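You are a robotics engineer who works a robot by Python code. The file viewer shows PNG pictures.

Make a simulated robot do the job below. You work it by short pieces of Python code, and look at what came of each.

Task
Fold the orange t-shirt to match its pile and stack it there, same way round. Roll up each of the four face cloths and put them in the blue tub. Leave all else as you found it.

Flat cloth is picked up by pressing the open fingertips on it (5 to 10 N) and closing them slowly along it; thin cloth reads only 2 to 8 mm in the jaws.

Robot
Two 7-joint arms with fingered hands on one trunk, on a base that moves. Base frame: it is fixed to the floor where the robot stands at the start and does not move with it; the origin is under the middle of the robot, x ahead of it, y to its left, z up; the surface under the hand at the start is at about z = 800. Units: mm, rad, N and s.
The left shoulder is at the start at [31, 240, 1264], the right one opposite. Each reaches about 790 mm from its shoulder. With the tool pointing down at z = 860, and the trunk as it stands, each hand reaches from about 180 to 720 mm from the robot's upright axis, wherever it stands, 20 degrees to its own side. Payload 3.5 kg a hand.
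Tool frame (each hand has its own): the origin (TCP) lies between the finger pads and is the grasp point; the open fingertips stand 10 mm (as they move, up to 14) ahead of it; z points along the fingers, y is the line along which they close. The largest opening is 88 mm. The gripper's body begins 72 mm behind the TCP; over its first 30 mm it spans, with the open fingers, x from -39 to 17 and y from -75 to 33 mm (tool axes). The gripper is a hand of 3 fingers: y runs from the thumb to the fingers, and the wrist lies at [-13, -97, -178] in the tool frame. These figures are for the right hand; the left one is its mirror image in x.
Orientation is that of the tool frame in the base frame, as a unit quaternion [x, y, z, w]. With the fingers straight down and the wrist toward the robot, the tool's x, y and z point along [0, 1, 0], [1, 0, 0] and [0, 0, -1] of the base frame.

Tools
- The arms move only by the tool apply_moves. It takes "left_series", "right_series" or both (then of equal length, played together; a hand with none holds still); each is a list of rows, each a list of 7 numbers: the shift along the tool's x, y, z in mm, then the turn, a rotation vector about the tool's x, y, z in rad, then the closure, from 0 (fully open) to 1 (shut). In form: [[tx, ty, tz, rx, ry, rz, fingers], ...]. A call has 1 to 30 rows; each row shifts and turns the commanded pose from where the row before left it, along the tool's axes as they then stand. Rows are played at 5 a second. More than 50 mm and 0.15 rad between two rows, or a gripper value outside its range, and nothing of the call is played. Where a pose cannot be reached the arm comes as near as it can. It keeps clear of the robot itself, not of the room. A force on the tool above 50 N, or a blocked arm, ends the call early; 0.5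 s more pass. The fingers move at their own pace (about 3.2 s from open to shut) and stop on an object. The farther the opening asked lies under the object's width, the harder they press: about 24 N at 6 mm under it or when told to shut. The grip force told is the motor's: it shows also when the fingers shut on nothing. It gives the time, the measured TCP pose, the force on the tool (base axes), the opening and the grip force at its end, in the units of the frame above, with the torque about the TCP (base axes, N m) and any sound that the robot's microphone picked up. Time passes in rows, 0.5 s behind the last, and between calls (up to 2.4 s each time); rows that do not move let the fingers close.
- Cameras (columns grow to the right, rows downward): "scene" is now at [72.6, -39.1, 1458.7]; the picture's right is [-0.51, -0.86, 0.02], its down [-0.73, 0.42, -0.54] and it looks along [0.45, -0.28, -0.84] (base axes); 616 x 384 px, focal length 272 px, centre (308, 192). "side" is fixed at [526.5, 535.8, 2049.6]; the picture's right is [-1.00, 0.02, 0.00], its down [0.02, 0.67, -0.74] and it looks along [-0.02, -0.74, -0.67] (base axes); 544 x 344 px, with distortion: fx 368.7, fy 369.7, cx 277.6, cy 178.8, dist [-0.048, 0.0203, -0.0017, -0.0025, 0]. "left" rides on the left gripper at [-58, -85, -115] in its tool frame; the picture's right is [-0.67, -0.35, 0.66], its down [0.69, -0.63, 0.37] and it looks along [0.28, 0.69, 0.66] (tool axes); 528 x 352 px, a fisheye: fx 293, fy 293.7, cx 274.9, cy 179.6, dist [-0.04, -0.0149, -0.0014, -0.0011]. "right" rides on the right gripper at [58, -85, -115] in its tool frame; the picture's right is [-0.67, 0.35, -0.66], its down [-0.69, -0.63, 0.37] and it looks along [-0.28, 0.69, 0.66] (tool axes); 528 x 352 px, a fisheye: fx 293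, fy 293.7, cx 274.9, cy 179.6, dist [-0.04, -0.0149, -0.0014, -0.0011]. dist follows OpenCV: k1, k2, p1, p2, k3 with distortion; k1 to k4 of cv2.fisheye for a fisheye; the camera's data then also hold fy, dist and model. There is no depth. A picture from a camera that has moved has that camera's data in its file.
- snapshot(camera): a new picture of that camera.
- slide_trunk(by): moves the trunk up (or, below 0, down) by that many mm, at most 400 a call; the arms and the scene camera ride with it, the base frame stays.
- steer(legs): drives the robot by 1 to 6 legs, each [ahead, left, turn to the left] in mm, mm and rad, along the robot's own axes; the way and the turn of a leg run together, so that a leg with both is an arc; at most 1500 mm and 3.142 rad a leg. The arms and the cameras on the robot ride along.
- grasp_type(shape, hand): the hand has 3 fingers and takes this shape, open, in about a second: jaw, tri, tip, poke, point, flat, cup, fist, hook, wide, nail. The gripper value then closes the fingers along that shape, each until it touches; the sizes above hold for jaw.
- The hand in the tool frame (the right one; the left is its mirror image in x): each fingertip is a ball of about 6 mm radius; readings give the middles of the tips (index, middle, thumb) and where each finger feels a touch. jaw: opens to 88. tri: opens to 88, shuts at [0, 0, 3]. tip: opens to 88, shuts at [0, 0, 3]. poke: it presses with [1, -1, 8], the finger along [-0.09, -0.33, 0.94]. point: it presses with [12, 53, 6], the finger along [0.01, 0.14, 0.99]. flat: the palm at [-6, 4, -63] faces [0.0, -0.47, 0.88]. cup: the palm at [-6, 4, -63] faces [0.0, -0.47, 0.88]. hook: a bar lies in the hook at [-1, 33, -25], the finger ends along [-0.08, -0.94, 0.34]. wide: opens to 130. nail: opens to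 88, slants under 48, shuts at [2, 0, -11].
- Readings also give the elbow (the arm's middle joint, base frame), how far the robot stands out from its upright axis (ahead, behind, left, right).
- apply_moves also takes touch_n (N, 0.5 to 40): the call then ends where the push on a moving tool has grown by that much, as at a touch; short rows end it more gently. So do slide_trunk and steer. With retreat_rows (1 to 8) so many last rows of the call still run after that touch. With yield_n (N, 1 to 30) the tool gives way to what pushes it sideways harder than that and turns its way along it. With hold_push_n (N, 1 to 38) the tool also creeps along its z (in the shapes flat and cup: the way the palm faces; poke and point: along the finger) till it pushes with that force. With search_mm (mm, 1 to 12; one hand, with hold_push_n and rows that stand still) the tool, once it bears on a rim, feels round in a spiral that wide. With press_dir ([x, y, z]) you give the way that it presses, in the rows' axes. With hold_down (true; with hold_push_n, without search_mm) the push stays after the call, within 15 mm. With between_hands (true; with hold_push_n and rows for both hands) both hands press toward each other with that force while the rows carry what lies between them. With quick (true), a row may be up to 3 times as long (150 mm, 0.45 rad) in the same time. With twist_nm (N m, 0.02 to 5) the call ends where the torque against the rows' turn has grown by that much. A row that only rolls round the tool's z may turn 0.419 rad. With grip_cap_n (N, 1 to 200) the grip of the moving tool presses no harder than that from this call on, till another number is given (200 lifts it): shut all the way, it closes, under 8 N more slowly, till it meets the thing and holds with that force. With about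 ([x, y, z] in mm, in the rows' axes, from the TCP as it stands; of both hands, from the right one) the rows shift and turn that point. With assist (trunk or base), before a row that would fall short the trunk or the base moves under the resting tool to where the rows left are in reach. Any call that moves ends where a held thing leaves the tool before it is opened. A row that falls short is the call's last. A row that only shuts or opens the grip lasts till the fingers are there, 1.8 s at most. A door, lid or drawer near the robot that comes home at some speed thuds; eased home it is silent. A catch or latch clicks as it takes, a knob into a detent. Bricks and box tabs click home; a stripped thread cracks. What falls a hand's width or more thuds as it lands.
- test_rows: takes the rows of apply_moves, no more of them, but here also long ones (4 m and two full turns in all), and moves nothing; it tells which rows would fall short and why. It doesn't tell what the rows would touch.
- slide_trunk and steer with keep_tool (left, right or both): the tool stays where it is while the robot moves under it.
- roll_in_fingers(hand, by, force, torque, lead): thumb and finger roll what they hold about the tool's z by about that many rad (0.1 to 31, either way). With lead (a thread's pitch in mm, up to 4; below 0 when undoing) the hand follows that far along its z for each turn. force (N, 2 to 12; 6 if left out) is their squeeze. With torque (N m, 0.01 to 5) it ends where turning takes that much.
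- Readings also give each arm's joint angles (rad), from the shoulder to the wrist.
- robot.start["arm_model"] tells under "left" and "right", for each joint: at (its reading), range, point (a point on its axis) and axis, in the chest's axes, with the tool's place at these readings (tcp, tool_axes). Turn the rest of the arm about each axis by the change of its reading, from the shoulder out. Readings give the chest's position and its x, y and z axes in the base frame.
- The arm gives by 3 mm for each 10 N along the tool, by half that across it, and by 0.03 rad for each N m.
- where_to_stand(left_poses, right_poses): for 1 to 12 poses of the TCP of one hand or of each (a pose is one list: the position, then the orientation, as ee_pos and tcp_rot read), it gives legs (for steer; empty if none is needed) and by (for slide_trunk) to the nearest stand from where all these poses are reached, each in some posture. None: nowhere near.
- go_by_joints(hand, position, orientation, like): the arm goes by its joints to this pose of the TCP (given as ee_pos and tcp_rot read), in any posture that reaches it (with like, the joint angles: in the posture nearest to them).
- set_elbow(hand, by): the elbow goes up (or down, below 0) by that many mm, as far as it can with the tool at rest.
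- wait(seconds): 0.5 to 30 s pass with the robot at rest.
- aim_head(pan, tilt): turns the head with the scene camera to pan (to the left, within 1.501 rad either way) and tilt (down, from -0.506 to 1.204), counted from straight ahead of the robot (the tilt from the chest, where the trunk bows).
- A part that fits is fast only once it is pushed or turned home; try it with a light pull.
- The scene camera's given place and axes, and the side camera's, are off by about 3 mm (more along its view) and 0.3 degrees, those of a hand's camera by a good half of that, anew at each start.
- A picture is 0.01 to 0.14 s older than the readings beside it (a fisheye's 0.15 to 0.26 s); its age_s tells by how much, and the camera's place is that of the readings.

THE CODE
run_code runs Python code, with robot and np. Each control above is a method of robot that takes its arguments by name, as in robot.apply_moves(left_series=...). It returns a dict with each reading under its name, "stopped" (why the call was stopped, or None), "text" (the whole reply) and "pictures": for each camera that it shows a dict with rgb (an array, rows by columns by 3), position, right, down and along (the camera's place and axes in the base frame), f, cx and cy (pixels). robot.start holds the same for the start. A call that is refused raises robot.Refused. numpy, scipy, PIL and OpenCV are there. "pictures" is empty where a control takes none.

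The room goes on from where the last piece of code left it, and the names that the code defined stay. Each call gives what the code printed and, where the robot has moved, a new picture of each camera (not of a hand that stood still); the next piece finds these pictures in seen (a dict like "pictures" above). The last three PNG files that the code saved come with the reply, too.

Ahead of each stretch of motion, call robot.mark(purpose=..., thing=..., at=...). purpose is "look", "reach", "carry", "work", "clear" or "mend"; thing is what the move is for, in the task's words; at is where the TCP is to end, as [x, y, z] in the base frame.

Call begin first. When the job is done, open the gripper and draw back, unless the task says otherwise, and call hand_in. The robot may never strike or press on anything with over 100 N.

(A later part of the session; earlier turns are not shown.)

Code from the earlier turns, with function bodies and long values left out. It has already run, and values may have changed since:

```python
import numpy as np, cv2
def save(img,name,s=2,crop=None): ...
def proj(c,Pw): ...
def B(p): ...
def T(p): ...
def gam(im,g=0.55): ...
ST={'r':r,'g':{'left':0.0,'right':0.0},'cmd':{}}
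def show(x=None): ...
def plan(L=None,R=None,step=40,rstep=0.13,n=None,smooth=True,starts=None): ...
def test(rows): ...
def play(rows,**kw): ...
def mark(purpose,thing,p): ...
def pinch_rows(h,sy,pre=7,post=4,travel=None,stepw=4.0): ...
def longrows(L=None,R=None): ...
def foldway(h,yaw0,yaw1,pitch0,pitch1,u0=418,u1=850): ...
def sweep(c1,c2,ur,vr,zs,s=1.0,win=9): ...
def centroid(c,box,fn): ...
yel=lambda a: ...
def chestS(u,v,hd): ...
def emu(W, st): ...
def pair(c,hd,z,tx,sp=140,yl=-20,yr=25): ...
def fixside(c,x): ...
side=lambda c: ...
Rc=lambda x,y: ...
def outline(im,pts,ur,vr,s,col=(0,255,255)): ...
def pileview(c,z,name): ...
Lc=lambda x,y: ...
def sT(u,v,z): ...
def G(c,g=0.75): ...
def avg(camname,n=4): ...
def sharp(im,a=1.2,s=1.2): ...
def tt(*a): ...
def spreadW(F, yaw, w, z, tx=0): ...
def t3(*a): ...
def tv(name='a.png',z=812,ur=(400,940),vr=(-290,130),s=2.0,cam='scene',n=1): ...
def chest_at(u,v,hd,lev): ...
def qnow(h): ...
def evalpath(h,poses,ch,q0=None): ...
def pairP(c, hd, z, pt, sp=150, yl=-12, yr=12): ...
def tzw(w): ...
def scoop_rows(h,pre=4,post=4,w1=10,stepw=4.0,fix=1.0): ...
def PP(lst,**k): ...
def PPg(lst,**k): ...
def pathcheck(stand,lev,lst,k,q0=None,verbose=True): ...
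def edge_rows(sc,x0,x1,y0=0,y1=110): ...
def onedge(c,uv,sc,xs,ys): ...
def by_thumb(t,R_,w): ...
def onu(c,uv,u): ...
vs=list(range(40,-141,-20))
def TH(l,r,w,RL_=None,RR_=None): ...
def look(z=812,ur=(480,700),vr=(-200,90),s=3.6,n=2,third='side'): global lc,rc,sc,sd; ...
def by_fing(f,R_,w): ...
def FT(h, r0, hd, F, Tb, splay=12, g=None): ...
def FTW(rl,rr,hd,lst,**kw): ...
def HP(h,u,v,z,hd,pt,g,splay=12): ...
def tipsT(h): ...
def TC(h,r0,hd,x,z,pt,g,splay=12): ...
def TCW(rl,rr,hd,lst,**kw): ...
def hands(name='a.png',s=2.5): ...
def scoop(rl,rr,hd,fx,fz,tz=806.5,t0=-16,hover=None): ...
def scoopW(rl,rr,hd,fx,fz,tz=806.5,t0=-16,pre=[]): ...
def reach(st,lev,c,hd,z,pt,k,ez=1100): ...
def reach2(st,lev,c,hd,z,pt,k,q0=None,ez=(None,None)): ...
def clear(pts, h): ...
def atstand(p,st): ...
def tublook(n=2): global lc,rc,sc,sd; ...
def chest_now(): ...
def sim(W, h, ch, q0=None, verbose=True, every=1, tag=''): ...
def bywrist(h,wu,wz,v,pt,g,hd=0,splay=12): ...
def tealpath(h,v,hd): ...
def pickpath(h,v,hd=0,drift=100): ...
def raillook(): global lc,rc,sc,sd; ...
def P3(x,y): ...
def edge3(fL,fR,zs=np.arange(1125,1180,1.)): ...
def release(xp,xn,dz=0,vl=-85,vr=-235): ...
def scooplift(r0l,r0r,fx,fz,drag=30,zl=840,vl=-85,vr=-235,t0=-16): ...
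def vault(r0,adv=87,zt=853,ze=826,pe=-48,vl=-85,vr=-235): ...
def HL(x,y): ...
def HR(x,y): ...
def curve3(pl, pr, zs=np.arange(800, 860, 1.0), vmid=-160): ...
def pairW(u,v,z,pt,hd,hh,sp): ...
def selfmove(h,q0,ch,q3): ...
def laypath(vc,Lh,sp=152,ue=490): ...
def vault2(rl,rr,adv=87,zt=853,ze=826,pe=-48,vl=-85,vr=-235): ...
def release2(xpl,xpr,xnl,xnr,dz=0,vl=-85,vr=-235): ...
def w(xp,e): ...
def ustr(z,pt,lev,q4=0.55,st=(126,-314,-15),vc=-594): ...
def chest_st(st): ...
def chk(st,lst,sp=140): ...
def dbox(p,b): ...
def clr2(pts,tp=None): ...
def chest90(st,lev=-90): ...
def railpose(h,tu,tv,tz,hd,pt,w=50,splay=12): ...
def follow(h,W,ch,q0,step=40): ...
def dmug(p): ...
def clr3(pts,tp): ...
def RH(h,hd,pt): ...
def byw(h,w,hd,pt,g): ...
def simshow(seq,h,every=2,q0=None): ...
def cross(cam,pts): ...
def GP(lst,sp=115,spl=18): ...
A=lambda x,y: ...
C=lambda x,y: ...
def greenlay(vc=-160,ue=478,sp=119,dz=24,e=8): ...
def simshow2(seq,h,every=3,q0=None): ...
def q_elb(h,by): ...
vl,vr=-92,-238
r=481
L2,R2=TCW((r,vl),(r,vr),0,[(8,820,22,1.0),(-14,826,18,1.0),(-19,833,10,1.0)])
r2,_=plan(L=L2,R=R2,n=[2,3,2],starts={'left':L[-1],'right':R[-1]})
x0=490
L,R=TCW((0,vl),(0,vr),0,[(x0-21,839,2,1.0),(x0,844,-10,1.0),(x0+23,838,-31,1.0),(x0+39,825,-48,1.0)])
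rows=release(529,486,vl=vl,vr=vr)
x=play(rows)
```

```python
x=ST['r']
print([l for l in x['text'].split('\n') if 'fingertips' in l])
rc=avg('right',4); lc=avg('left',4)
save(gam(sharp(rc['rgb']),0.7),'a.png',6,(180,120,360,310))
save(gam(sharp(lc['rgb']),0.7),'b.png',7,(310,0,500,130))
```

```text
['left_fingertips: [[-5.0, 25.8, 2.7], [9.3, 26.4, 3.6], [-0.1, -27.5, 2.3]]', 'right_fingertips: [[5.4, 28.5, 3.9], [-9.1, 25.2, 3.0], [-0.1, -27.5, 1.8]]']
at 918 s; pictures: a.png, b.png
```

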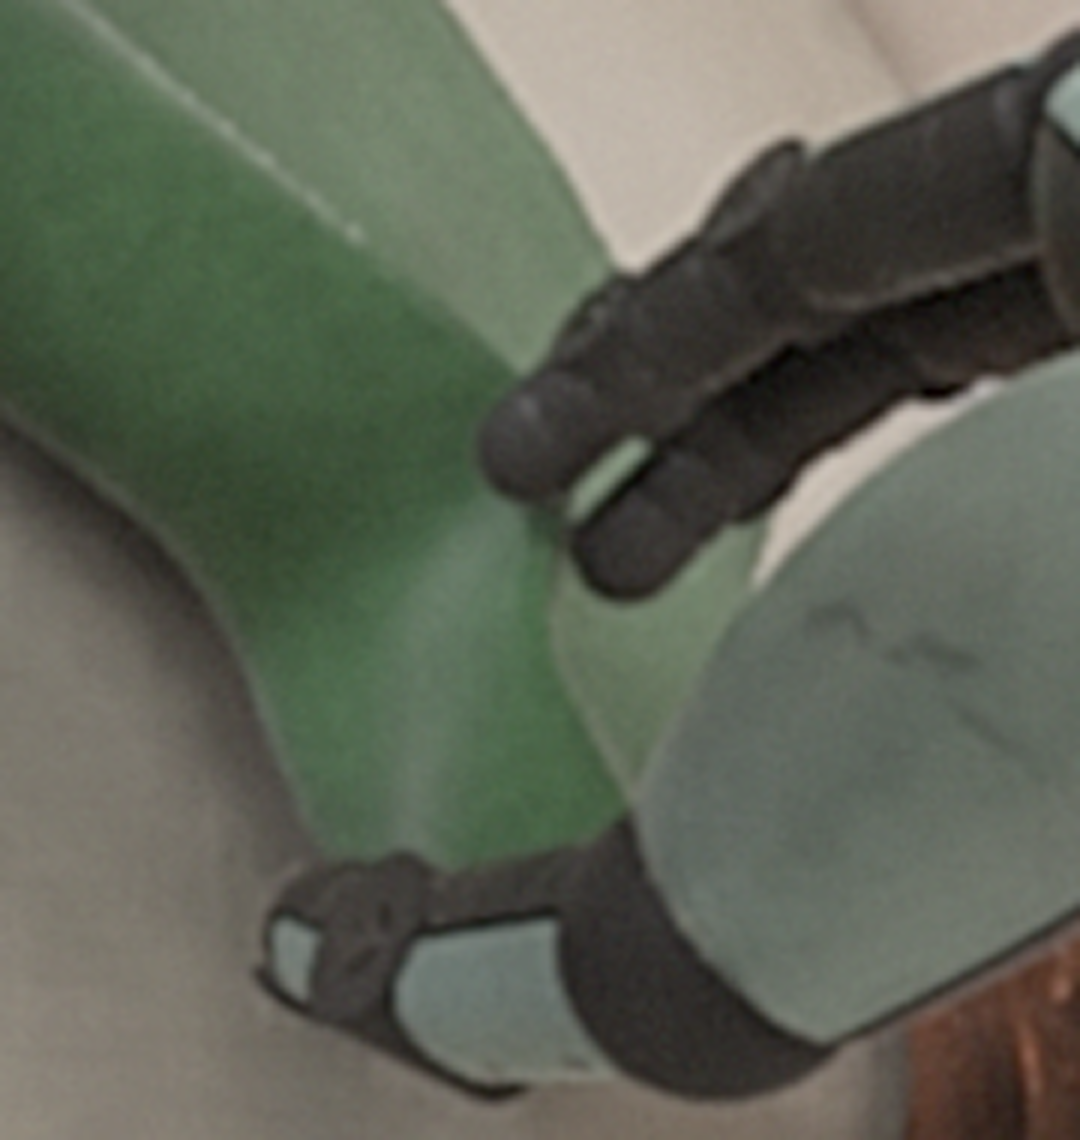

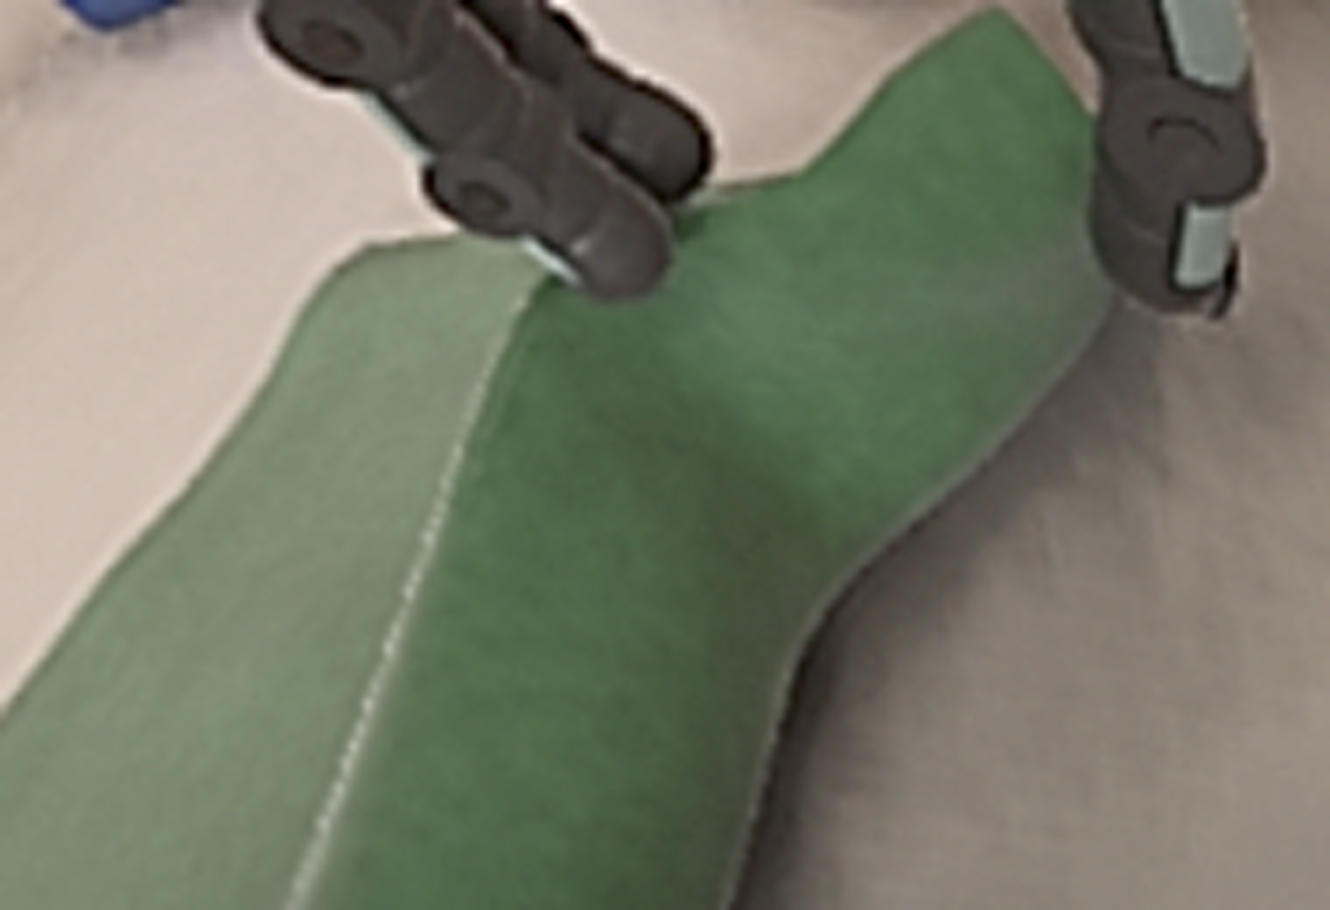

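```python
import linecache
r0=(0,vr)
w=[((532,840),(478,846)),((536,829),(496,836)),((536,827),(497,815.5))]
R=[FT('right',r0,0,F,Tb) for F,Tb in w]
w2=[((541,834),(497,815.5)),((547,842),(497,815.5)),((553,848),(497,815.5))]
R2=[FT('right',r0,0,F,Tb) for F,Tb in w2]
for p,R_,g in R+R2: print(p.round(1),R_[:,1].round(2),round(88*(1-g),1))
rows,seq=plan(R=R+R2,n=[2,3,4,2,2,2],smooth=False)
test(rows)
simshow2(seq['right'],'right',2)
```

```text
[ 505.4 -238.   846.3] [ 0.97  0.21 -0.11] 43.5
[ 516.6 -238.   835.8] [ 0.96  0.21 -0.17] 29.5
[ 515.6 -238.   824.4] [0.94 0.21 0.28] 29.6
[ 517.7 -238.   827.8] [0.9  0.21 0.38] 36.8
[ 520.5 -238.   831.7] [0.86 0.21 0.46] 45.9
[ 523.3 -238.   834.6] [0.85 0.21 0.49] 54.2
17 rows; ['every row is in reach']
r 1 [ 499. -238.  848.] e0 m0.15 [ 0.7  0.7 -1.2  2.4  0.7 -1.9  1.9] elb [ 373. -556.  981.] wr [ 390. -271. 1016.] pile 101 rim 341 wall 214  132
r 3 [ 505. -238.  846.] e0 m0.24 [ 0.8  0.7 -1.1  2.3  1.1 -1.9  1.9] elb [ 392. -553.  998.] wr [ 433. -271. 1033.] pile 108 rim 320 wall 217  140
r 5 [ 513. -238.  839.] e0 m0.29 [ 0.8  0.7 -1.1  2.2  1.1 -1.9  1.8] elb [ 395. -551. 1000.] wr [ 449. -271. 1029.] pile 109 rim 312 wall 219  134
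r 7 [ 516. -238.  833.] e0 m0.27 [ 0.8  0.7 -1.1  2.2  0.9 -1.8  1.8] elb [ 386. -553.  991.] wr [ 435. -271. 1016.] pile 104 rim 318 wall 217  124
r 9 [ 516. -238.  827.] e0 m0.23 [ 0.7  0.7 -1.2  2.3  0.5 -1.8  1.9] elb [ 367. -556.  977.] wr [ 395. -271.  987.] pile 97 rim 337 wall 214  107
r 11 [ 517. -238.  826.] e0 m0.23 [ 0.7  0.7 -1.3  2.3  0.3 -1.8  1.9] elb [ 356. -558.  969.] wr [ 370. -271.  963.] pile 91 rim 349 wall 212  94
r 13 [ 519. -238.  830.] e0 m0.24 [ 0.6  0.7 -1.4  2.3  0.1 -1.8  2. ] elb [ 353. -557.  966.] wr [ 360. -271.  951.] pile 90 rim 354 wall 213  90
r 15 [ 522. -238.  833.] e0 m0.25 [ 0.6  0.7 -1.4  2.3  0.  -1.8  2. ] elb [ 352. -557.  965.] wr [ 355. -271.  944.] pile 90 rim 356 wall 213  89
r 16 [ 523. -238.  835.] e0 m0.26 [ 0.6  0.7 -1.4  2.3  0.  -1.8  2. ] elb [ 352. -557.  965.] wr [ 354. -271.  942.] pile 89 rim 356 wall 213  88
at 918 s; pictures: scene, side
```

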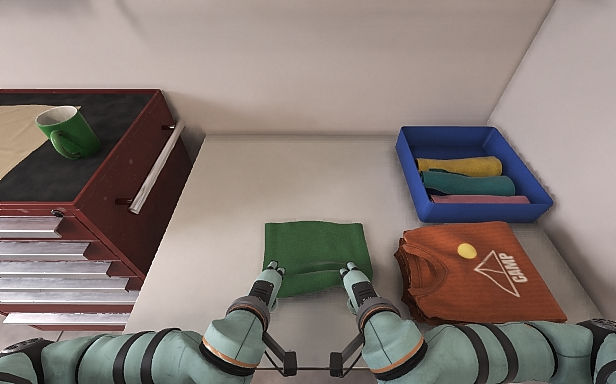

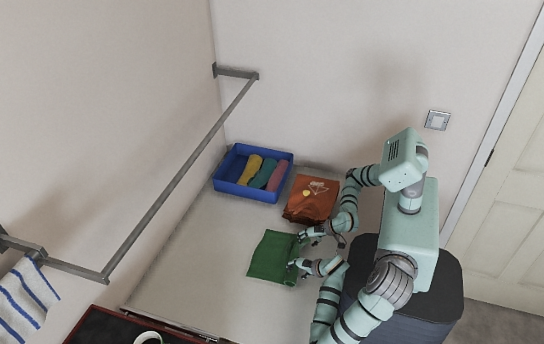

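```python
rows,seq=plan(R=R,n=[2,3,4],smooth=False)
rows['right']+=[[0,0,0,0,0,0,rows['right'][-1][6]]]
mark('mend','green face cloth',R[-1][0])
x=play(rows); show(); print(x['right_fingertips'])
look(ur=(420,760),vr=(-320,-20)); hands('a.png',2.2)
```

```text
t 921.0 stopped: None
left p [491.9 -91.5 849.4] y [ 0.94 -0.21  0.29] z [ 0.29  0.   -0.96] F [-0.2 -0.1  0. ] w 40.6 f 0.0 elb [331. 223. 942.] q [0.555, 0.635, -1.196, 2.375, 0.36, -1.96, 1.829]
right p [ 515.4 -238.1  824.9] y [0.94 0.21 0.28] z [ 0.28  0.   -0.96] F [-1.6  1.3  1.9] w 27.3 f 0.0 elb [ 351. -557.  964.] q [0.634, 0.714, -1.251, 2.285, 0.344, -1.805, 1.878]
base [ 142. -162.] 0.1 chest [ 146. -160. 1172.] [0.9395, -0.3223, -0.1157] [-248.0, 207.0] [420.0, 260.0, 450.0, 460.0]
  > right joints allow a turn about the tool's z of: [1.222, -3.142]
  > stops so far: 1
[[4.9, 21.6, 3.4], [-9.3, 20.9, 2.7], [-0.2, -21.0, 3.7]]
at 921 s; pictures: scene, right, side, b.png, c.png, a.png
```

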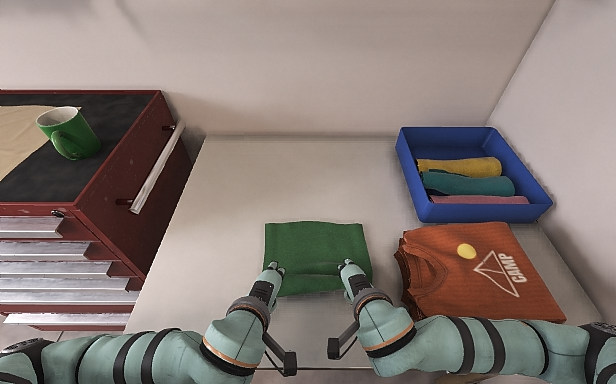

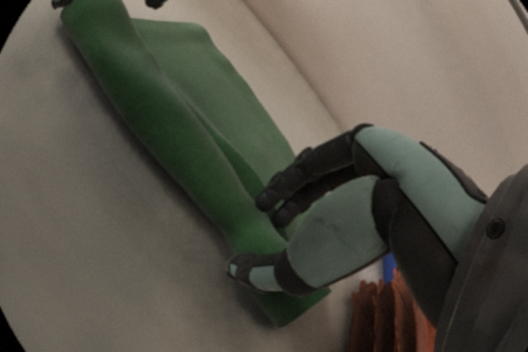

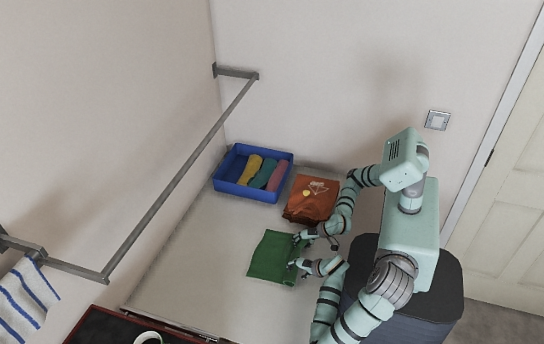

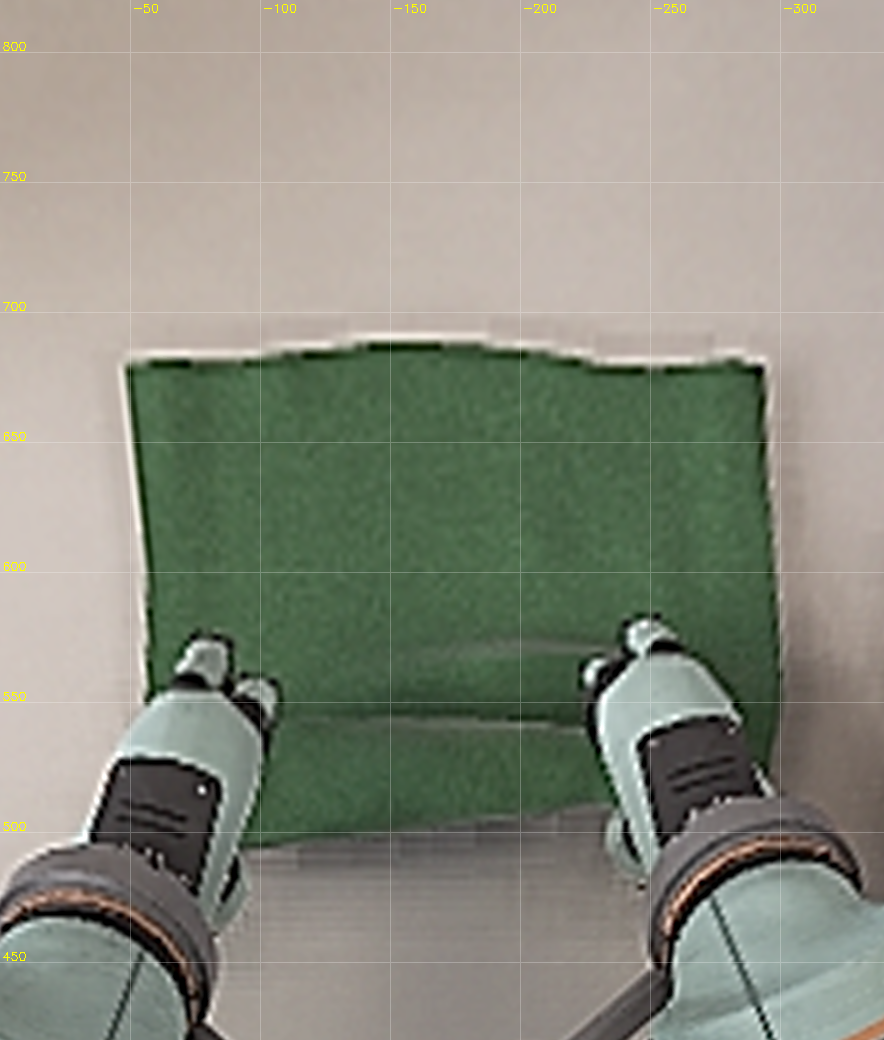

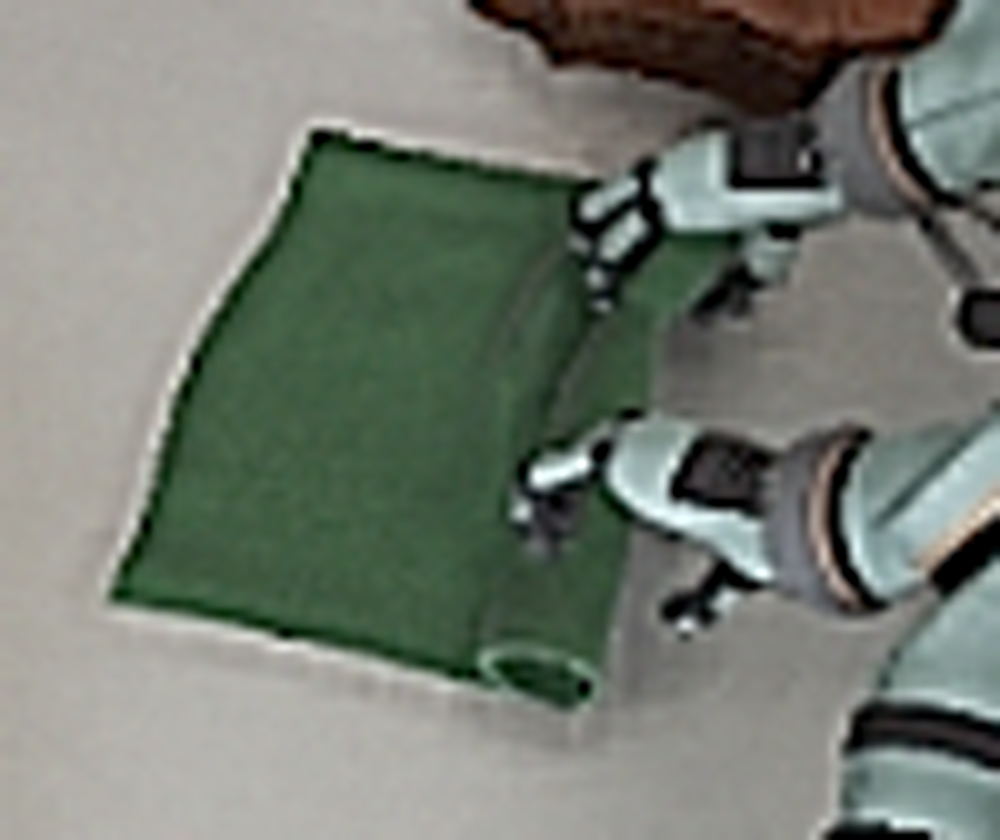

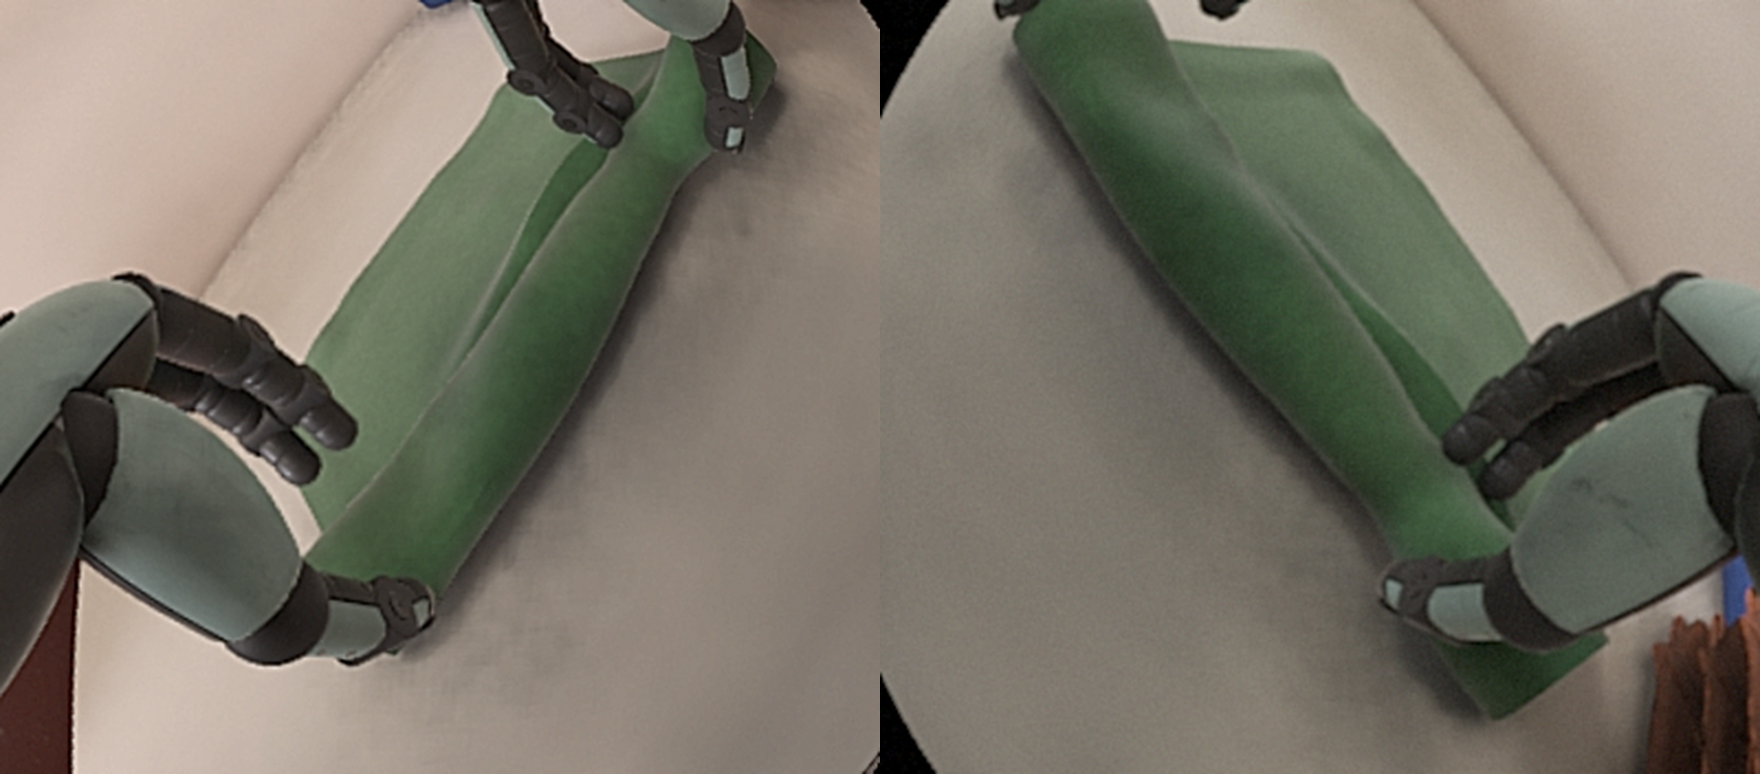

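```python
rc=avg('right',5); lc=avg('left',5); sd=avg('side',8); sc=avg('scene',5)
save(gam(sharp(lc['rgb']),0.75),'a.png',6,(290,0,500,200))
save(gam(sharp(rc['rgb']),0.7),'b.png',4.2,(120,60,370,345))
q=proj(sc,B([560,-200,810])).round().astype(int)
save(gam(sharp(sc['rgb']),0.7),'c.png',10,(q[0]-65,q[1]-50,q[0]+55,q[1]+40))
```

```text
at 921 s; pictures: a.png, b.png, c.png
```

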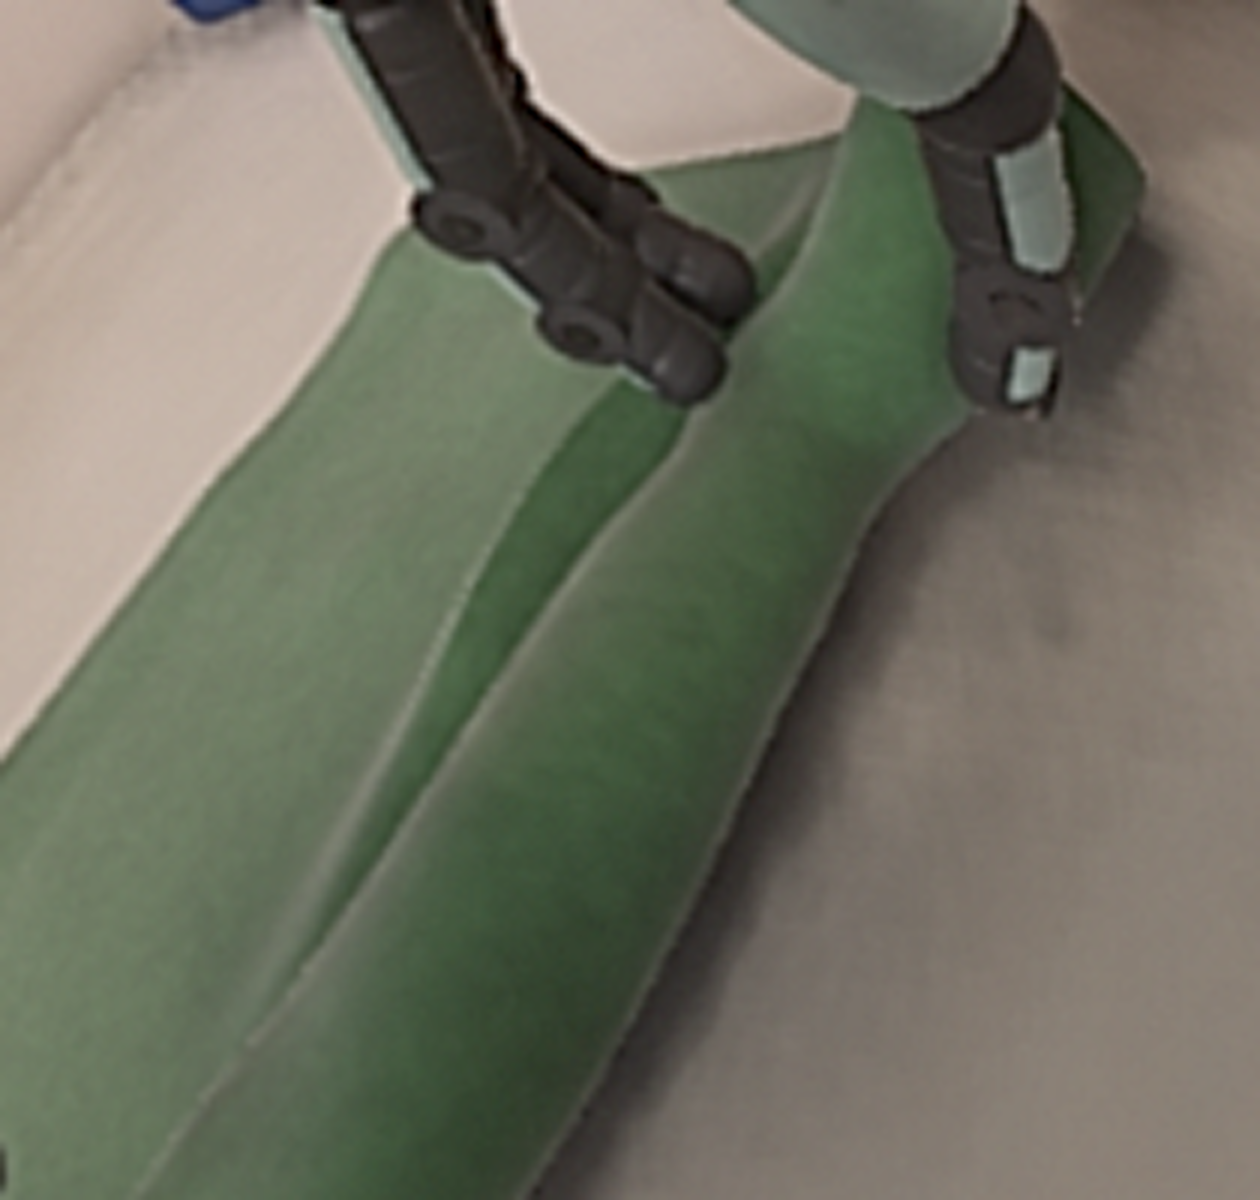

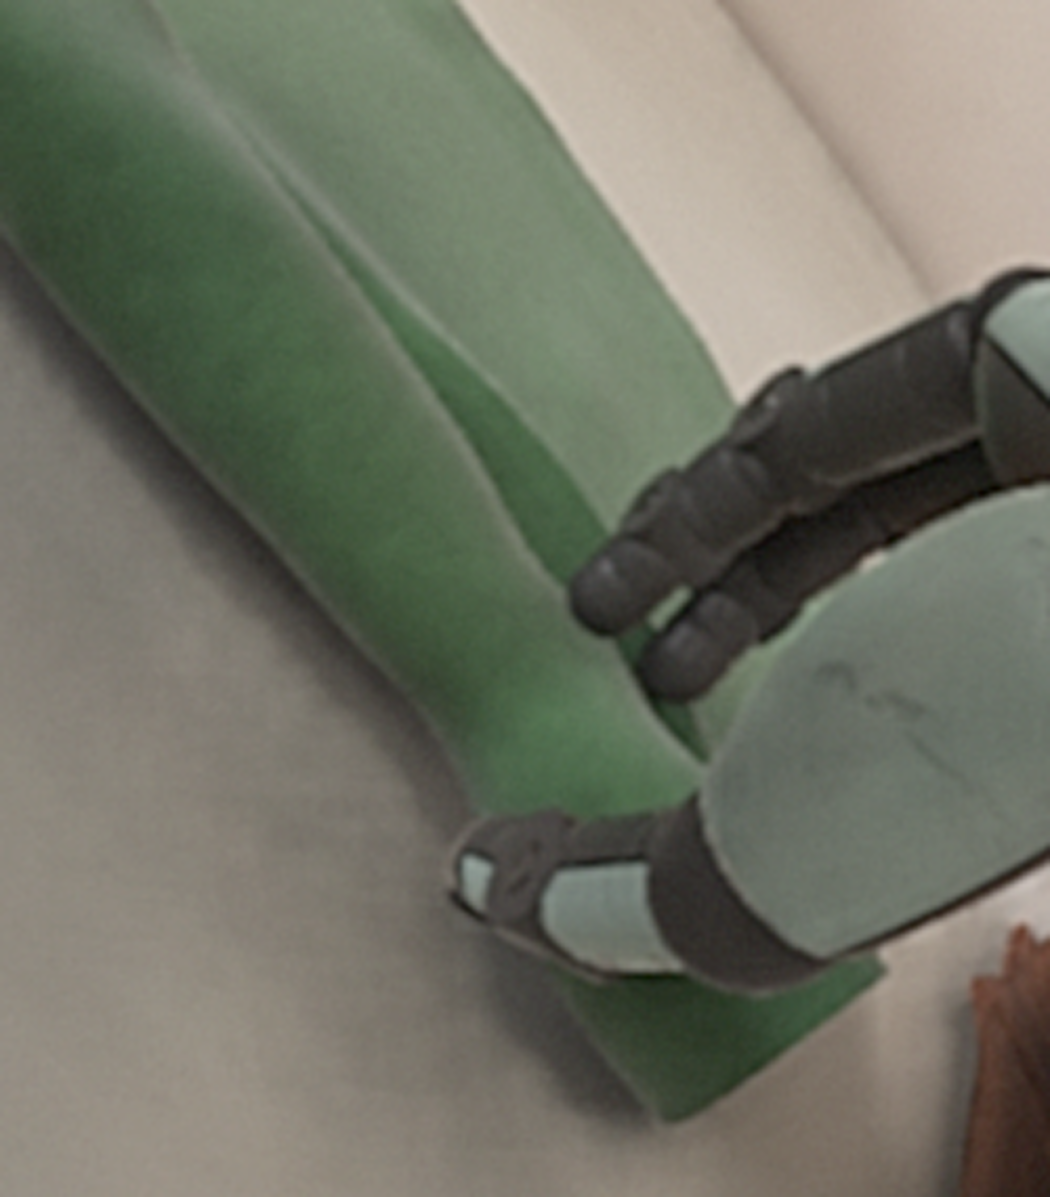

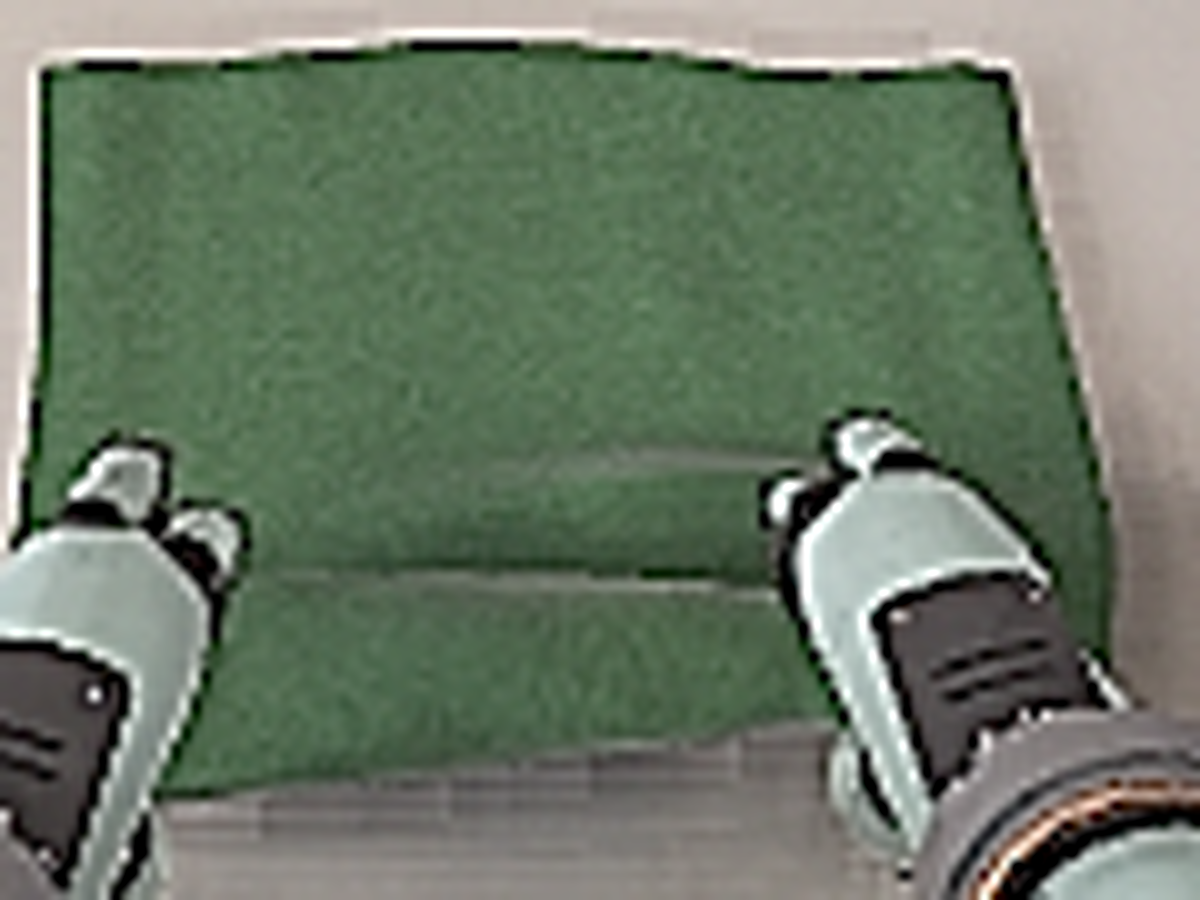

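```python
print(t3(lc,(480.8,30.8),rc,(280.7,327.1)))
def rear_profile(c,z,vs,ur=(450,540)):
    out=[]
    img=c['rgb'].astype(float)
    for v in vs:
        us=np.arange(ur[0],ur[1],0.5); g=[]
        for u in us:
            q=proj(c,B([u,v,z]))
            if not(0<=q[0]<527 and 0<=q[1]<351): g.append(np.nan); continue
            px=cv2.getRectSubPix(c['rgb'].astype(np.float32),(1,1),(float(q[0]),float(q[1])))[0,0]
            g.append((px[1]-(px[0]+px[2])/2)/(px.sum()/3+5))
        g=np.array(g); i=np.where(g>0.18)[0]
        out.append(us[i[0]] if len(i) else np.nan)
    return np.array(out)
vs=np.arange(-60,-295,-15)
print(vs)
for z in (806,812):
    print(z,'L',rear_profile(lc,z,vs)); print(z,'R',rear_profile(rc,z,vs))
print(T(lc['position']),T(rc['position']))
look(z=812,ur=(440,640),vr=(-320,-20),s=4.5)
```

```text
Traceback (most recent call last):
  File "code338", line 1, in <module>
    print(t3(lc,(480.8,30.8),rc,(280.7,327.1)))
          ~~^^^^^^^^^^^^^^^^^^^^^^^^^^^^^^^^^^
  File "code87", line 3, in t3
    p,e=tri(*a); return T(p).round(1),e
        ~~~^^^^
  File "code2", line 36, in tri
    for c,uv in obs:
        ^^^^
ValueError: too many values to unpack (expected 2)
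at 921 s; pictures: none, as the robot has not moved
```

```python
print(t3((lc,(480.8,30.8)),(rc,(280.7,327.1))))
def rear_profile(c,z,vs,ur=(450,540)):
    out=[]; im=c['rgb'].astype(np.float32)
    for v in vs:
        us=np.arange(ur[0],ur[1],0.5); g=[]
        for u in us:
            q=proj(c,B([u,v,z]))
            if not(0<=q[0]<527 and 0<=q[1]<351): g.append(np.nan); continue
            px=cv2.getRectSubPix(im,(1,1),(float(q[0]),float(q[1])))[0,0]
            g.append((px[1]-(px[0]+px[2])/2)/(px.sum()/3+5))
        g=np.array(g); i=np.where(g>0.18)[0]
        out.append(us[i[0]] if len(i) else np.nan)
    return np.array(out)
vs=np.arange(-60,-295,-15)
np.set_printoptions(linewidth=200)
print(vs)
for z in (806,812):
    print(z,'L',rear_profile(lc,z,vs)); print(z,'R',rear_profile(rc,z,vs))
print(T(lc['position']),T(rc['position']))
look(z=812,ur=(440,640),vr=(-320,-20),s=4.5)
```

```text
(array([ 501. , -292. ,  803.1]), [0.4, 0.4])
[ -60  -75  -90 -105 -120 -135 -150 -165 -180 -195 -210 -225 -240 -255 -270 -285]
806 L [530.5 513.  500.  501.5 503.  503.5 504.5 507.5 511.  514.5 516.5 518.5 513.5 519.5 526.5 502. ]
806 R [494.  495.5 498.5 499.5 500.5 501.  502.  504.5 508.  511.  512.5 514.5 511.  528.  499.  498. ]
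812 L [528.  509.5 493.5 495.  496.5 497.  498.5 501.  504.5 507.5 509.5 511.5 505.5 515.  496.  496.5]
812 R [489.  488.5 491.  492.5 493.5 494.5 495.  497.5 500.5 504.  505.5 507.  506.5 525.  492.  494. ]
[ 367.4545649  -131.18411769  931.5       ] [ 390.70171764 -199.54031631  908.3       ]
at 921 s; pictures: a.png, b.png, c.png
```

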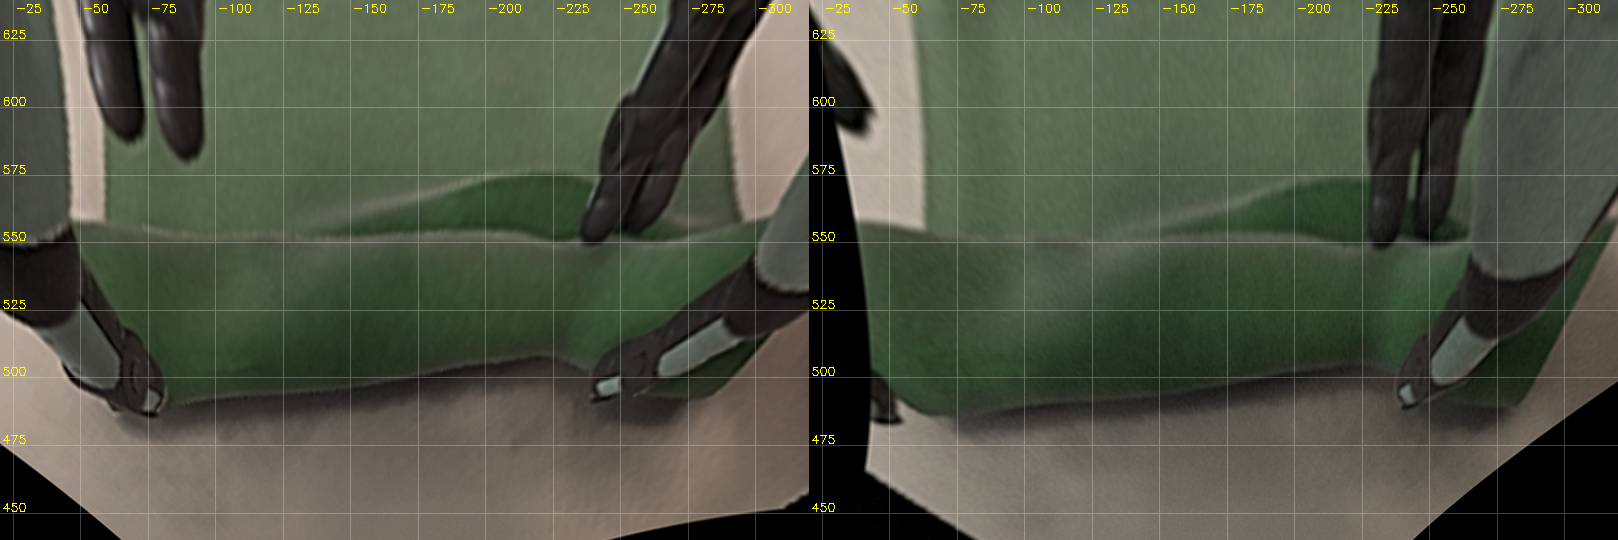

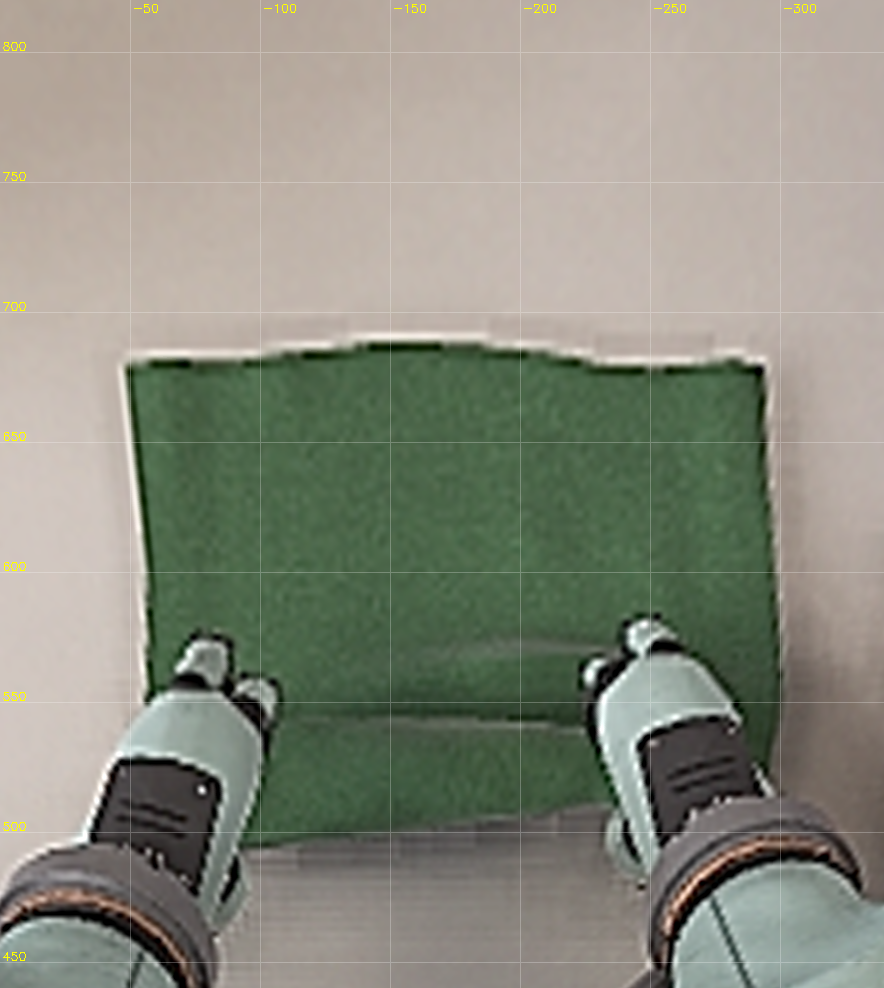

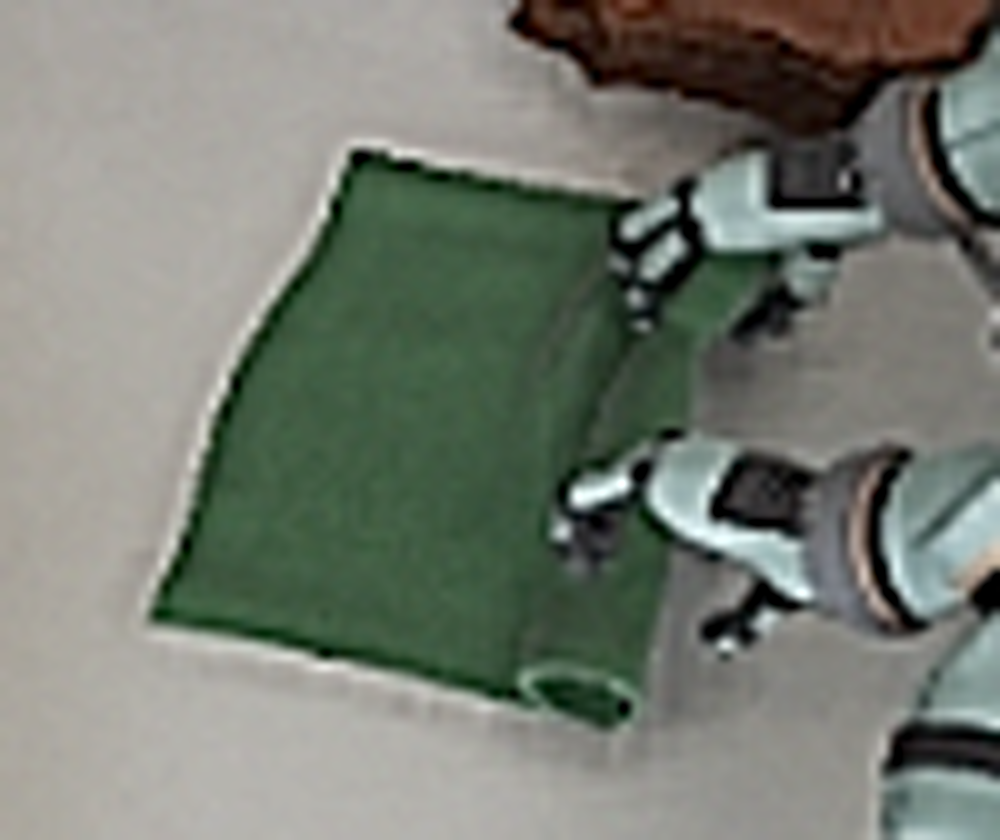

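```python
rl_,rr_=491,500; fx,fz,t0,tz=24,817,-16,806.5
w=[((fx+7,fz+21),(t0+1,tz+17)),((fx+2,fz+11),(t0,tz+8)),((fx,fz+1),(t0,tz)),((fx,fz),((t0+fx-23)/2,tz)),((fx,fz-.3),(fx-23,tz+.3)),((fx-2,fz-.5),(fx-20,tz+1),1.0)]
L,R=FTW((rl_,vl),(rr_,vr),0,w)
rows,seq=plan(L=L,R=R,n=[2,2,2,2,2,1],smooth=False)
for h in rows: rows[h]+=[[0,0,0,0,0,0,1.0]]*3
m=493; drag=30
L2,R2=TCW((m,vl),(m,vr),0,[(fx-15,fz+4,22,1.0),(15-drag,fz+10,18,1.0),(17-drag,840,14,1.0)])
r2,_=plan(L=L2,R=R2,n=[2,3,2],starts={'left':L[-1],'right':R[-1]})
for h in rows: rows[h]+=r2[h]
if test(rows):
    mark('work','green face cloth',R2[-1][0])
    x=play(rows,grip_cap_n=14); show(); print(x['left_fingertips'],x['right_fingertips'])
    look(ur=(420,760),vr=(-320,-20)); hands('a.png',2.2)
```

```text
21 rows; ['every row is in reach']
t 926.2 stopped: None
left p [480.3 -91.8 838.8] y [ 0.95 -0.21  0.24] z [ 0.24  0.   -0.97] F [ 0.6 -1.1 -1.4] w 12.2 f 13.5 elb [324. 222. 937.] q [0.525, 0.63, -1.192, 2.375, 0.382, -1.955, 1.82]
right p [ 480.3 -238.2  840. ] y [0.95 0.21 0.24] z [ 0.24  0.   -0.97] F [-2.7  0.3 -0.1] w 6.1 f 14.1 elb [ 329. -555.  948.] q [0.543, 0.686, -1.204, 2.403, 0.398, -1.939, 1.85]
base [ 142. -162.] 0.1 chest [ 146. -160. 1172.] [0.9395, -0.3223, -0.1158] [-248.0, 207.0] [380.0, 260.0, 450.0, 460.0]
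  > left joints allow a turn about the tool's z of: [1.92, -1.222]
  > right joints allow a turn about the tool's z of: [1.222, -1.92]
  > stops so far: 1
[[-4.4, 10.3, 3.2], [9.9, 11.6, 2.0], [-1.9, -4.6, -0.3]] [[5.9, 8.8, 2.7], [-8.7, 7.4, 2.4], [1.5, -4.3, 0.8]]
at 926 s; pictures: scene, right, left, side, b.png, c.png, a.png
```

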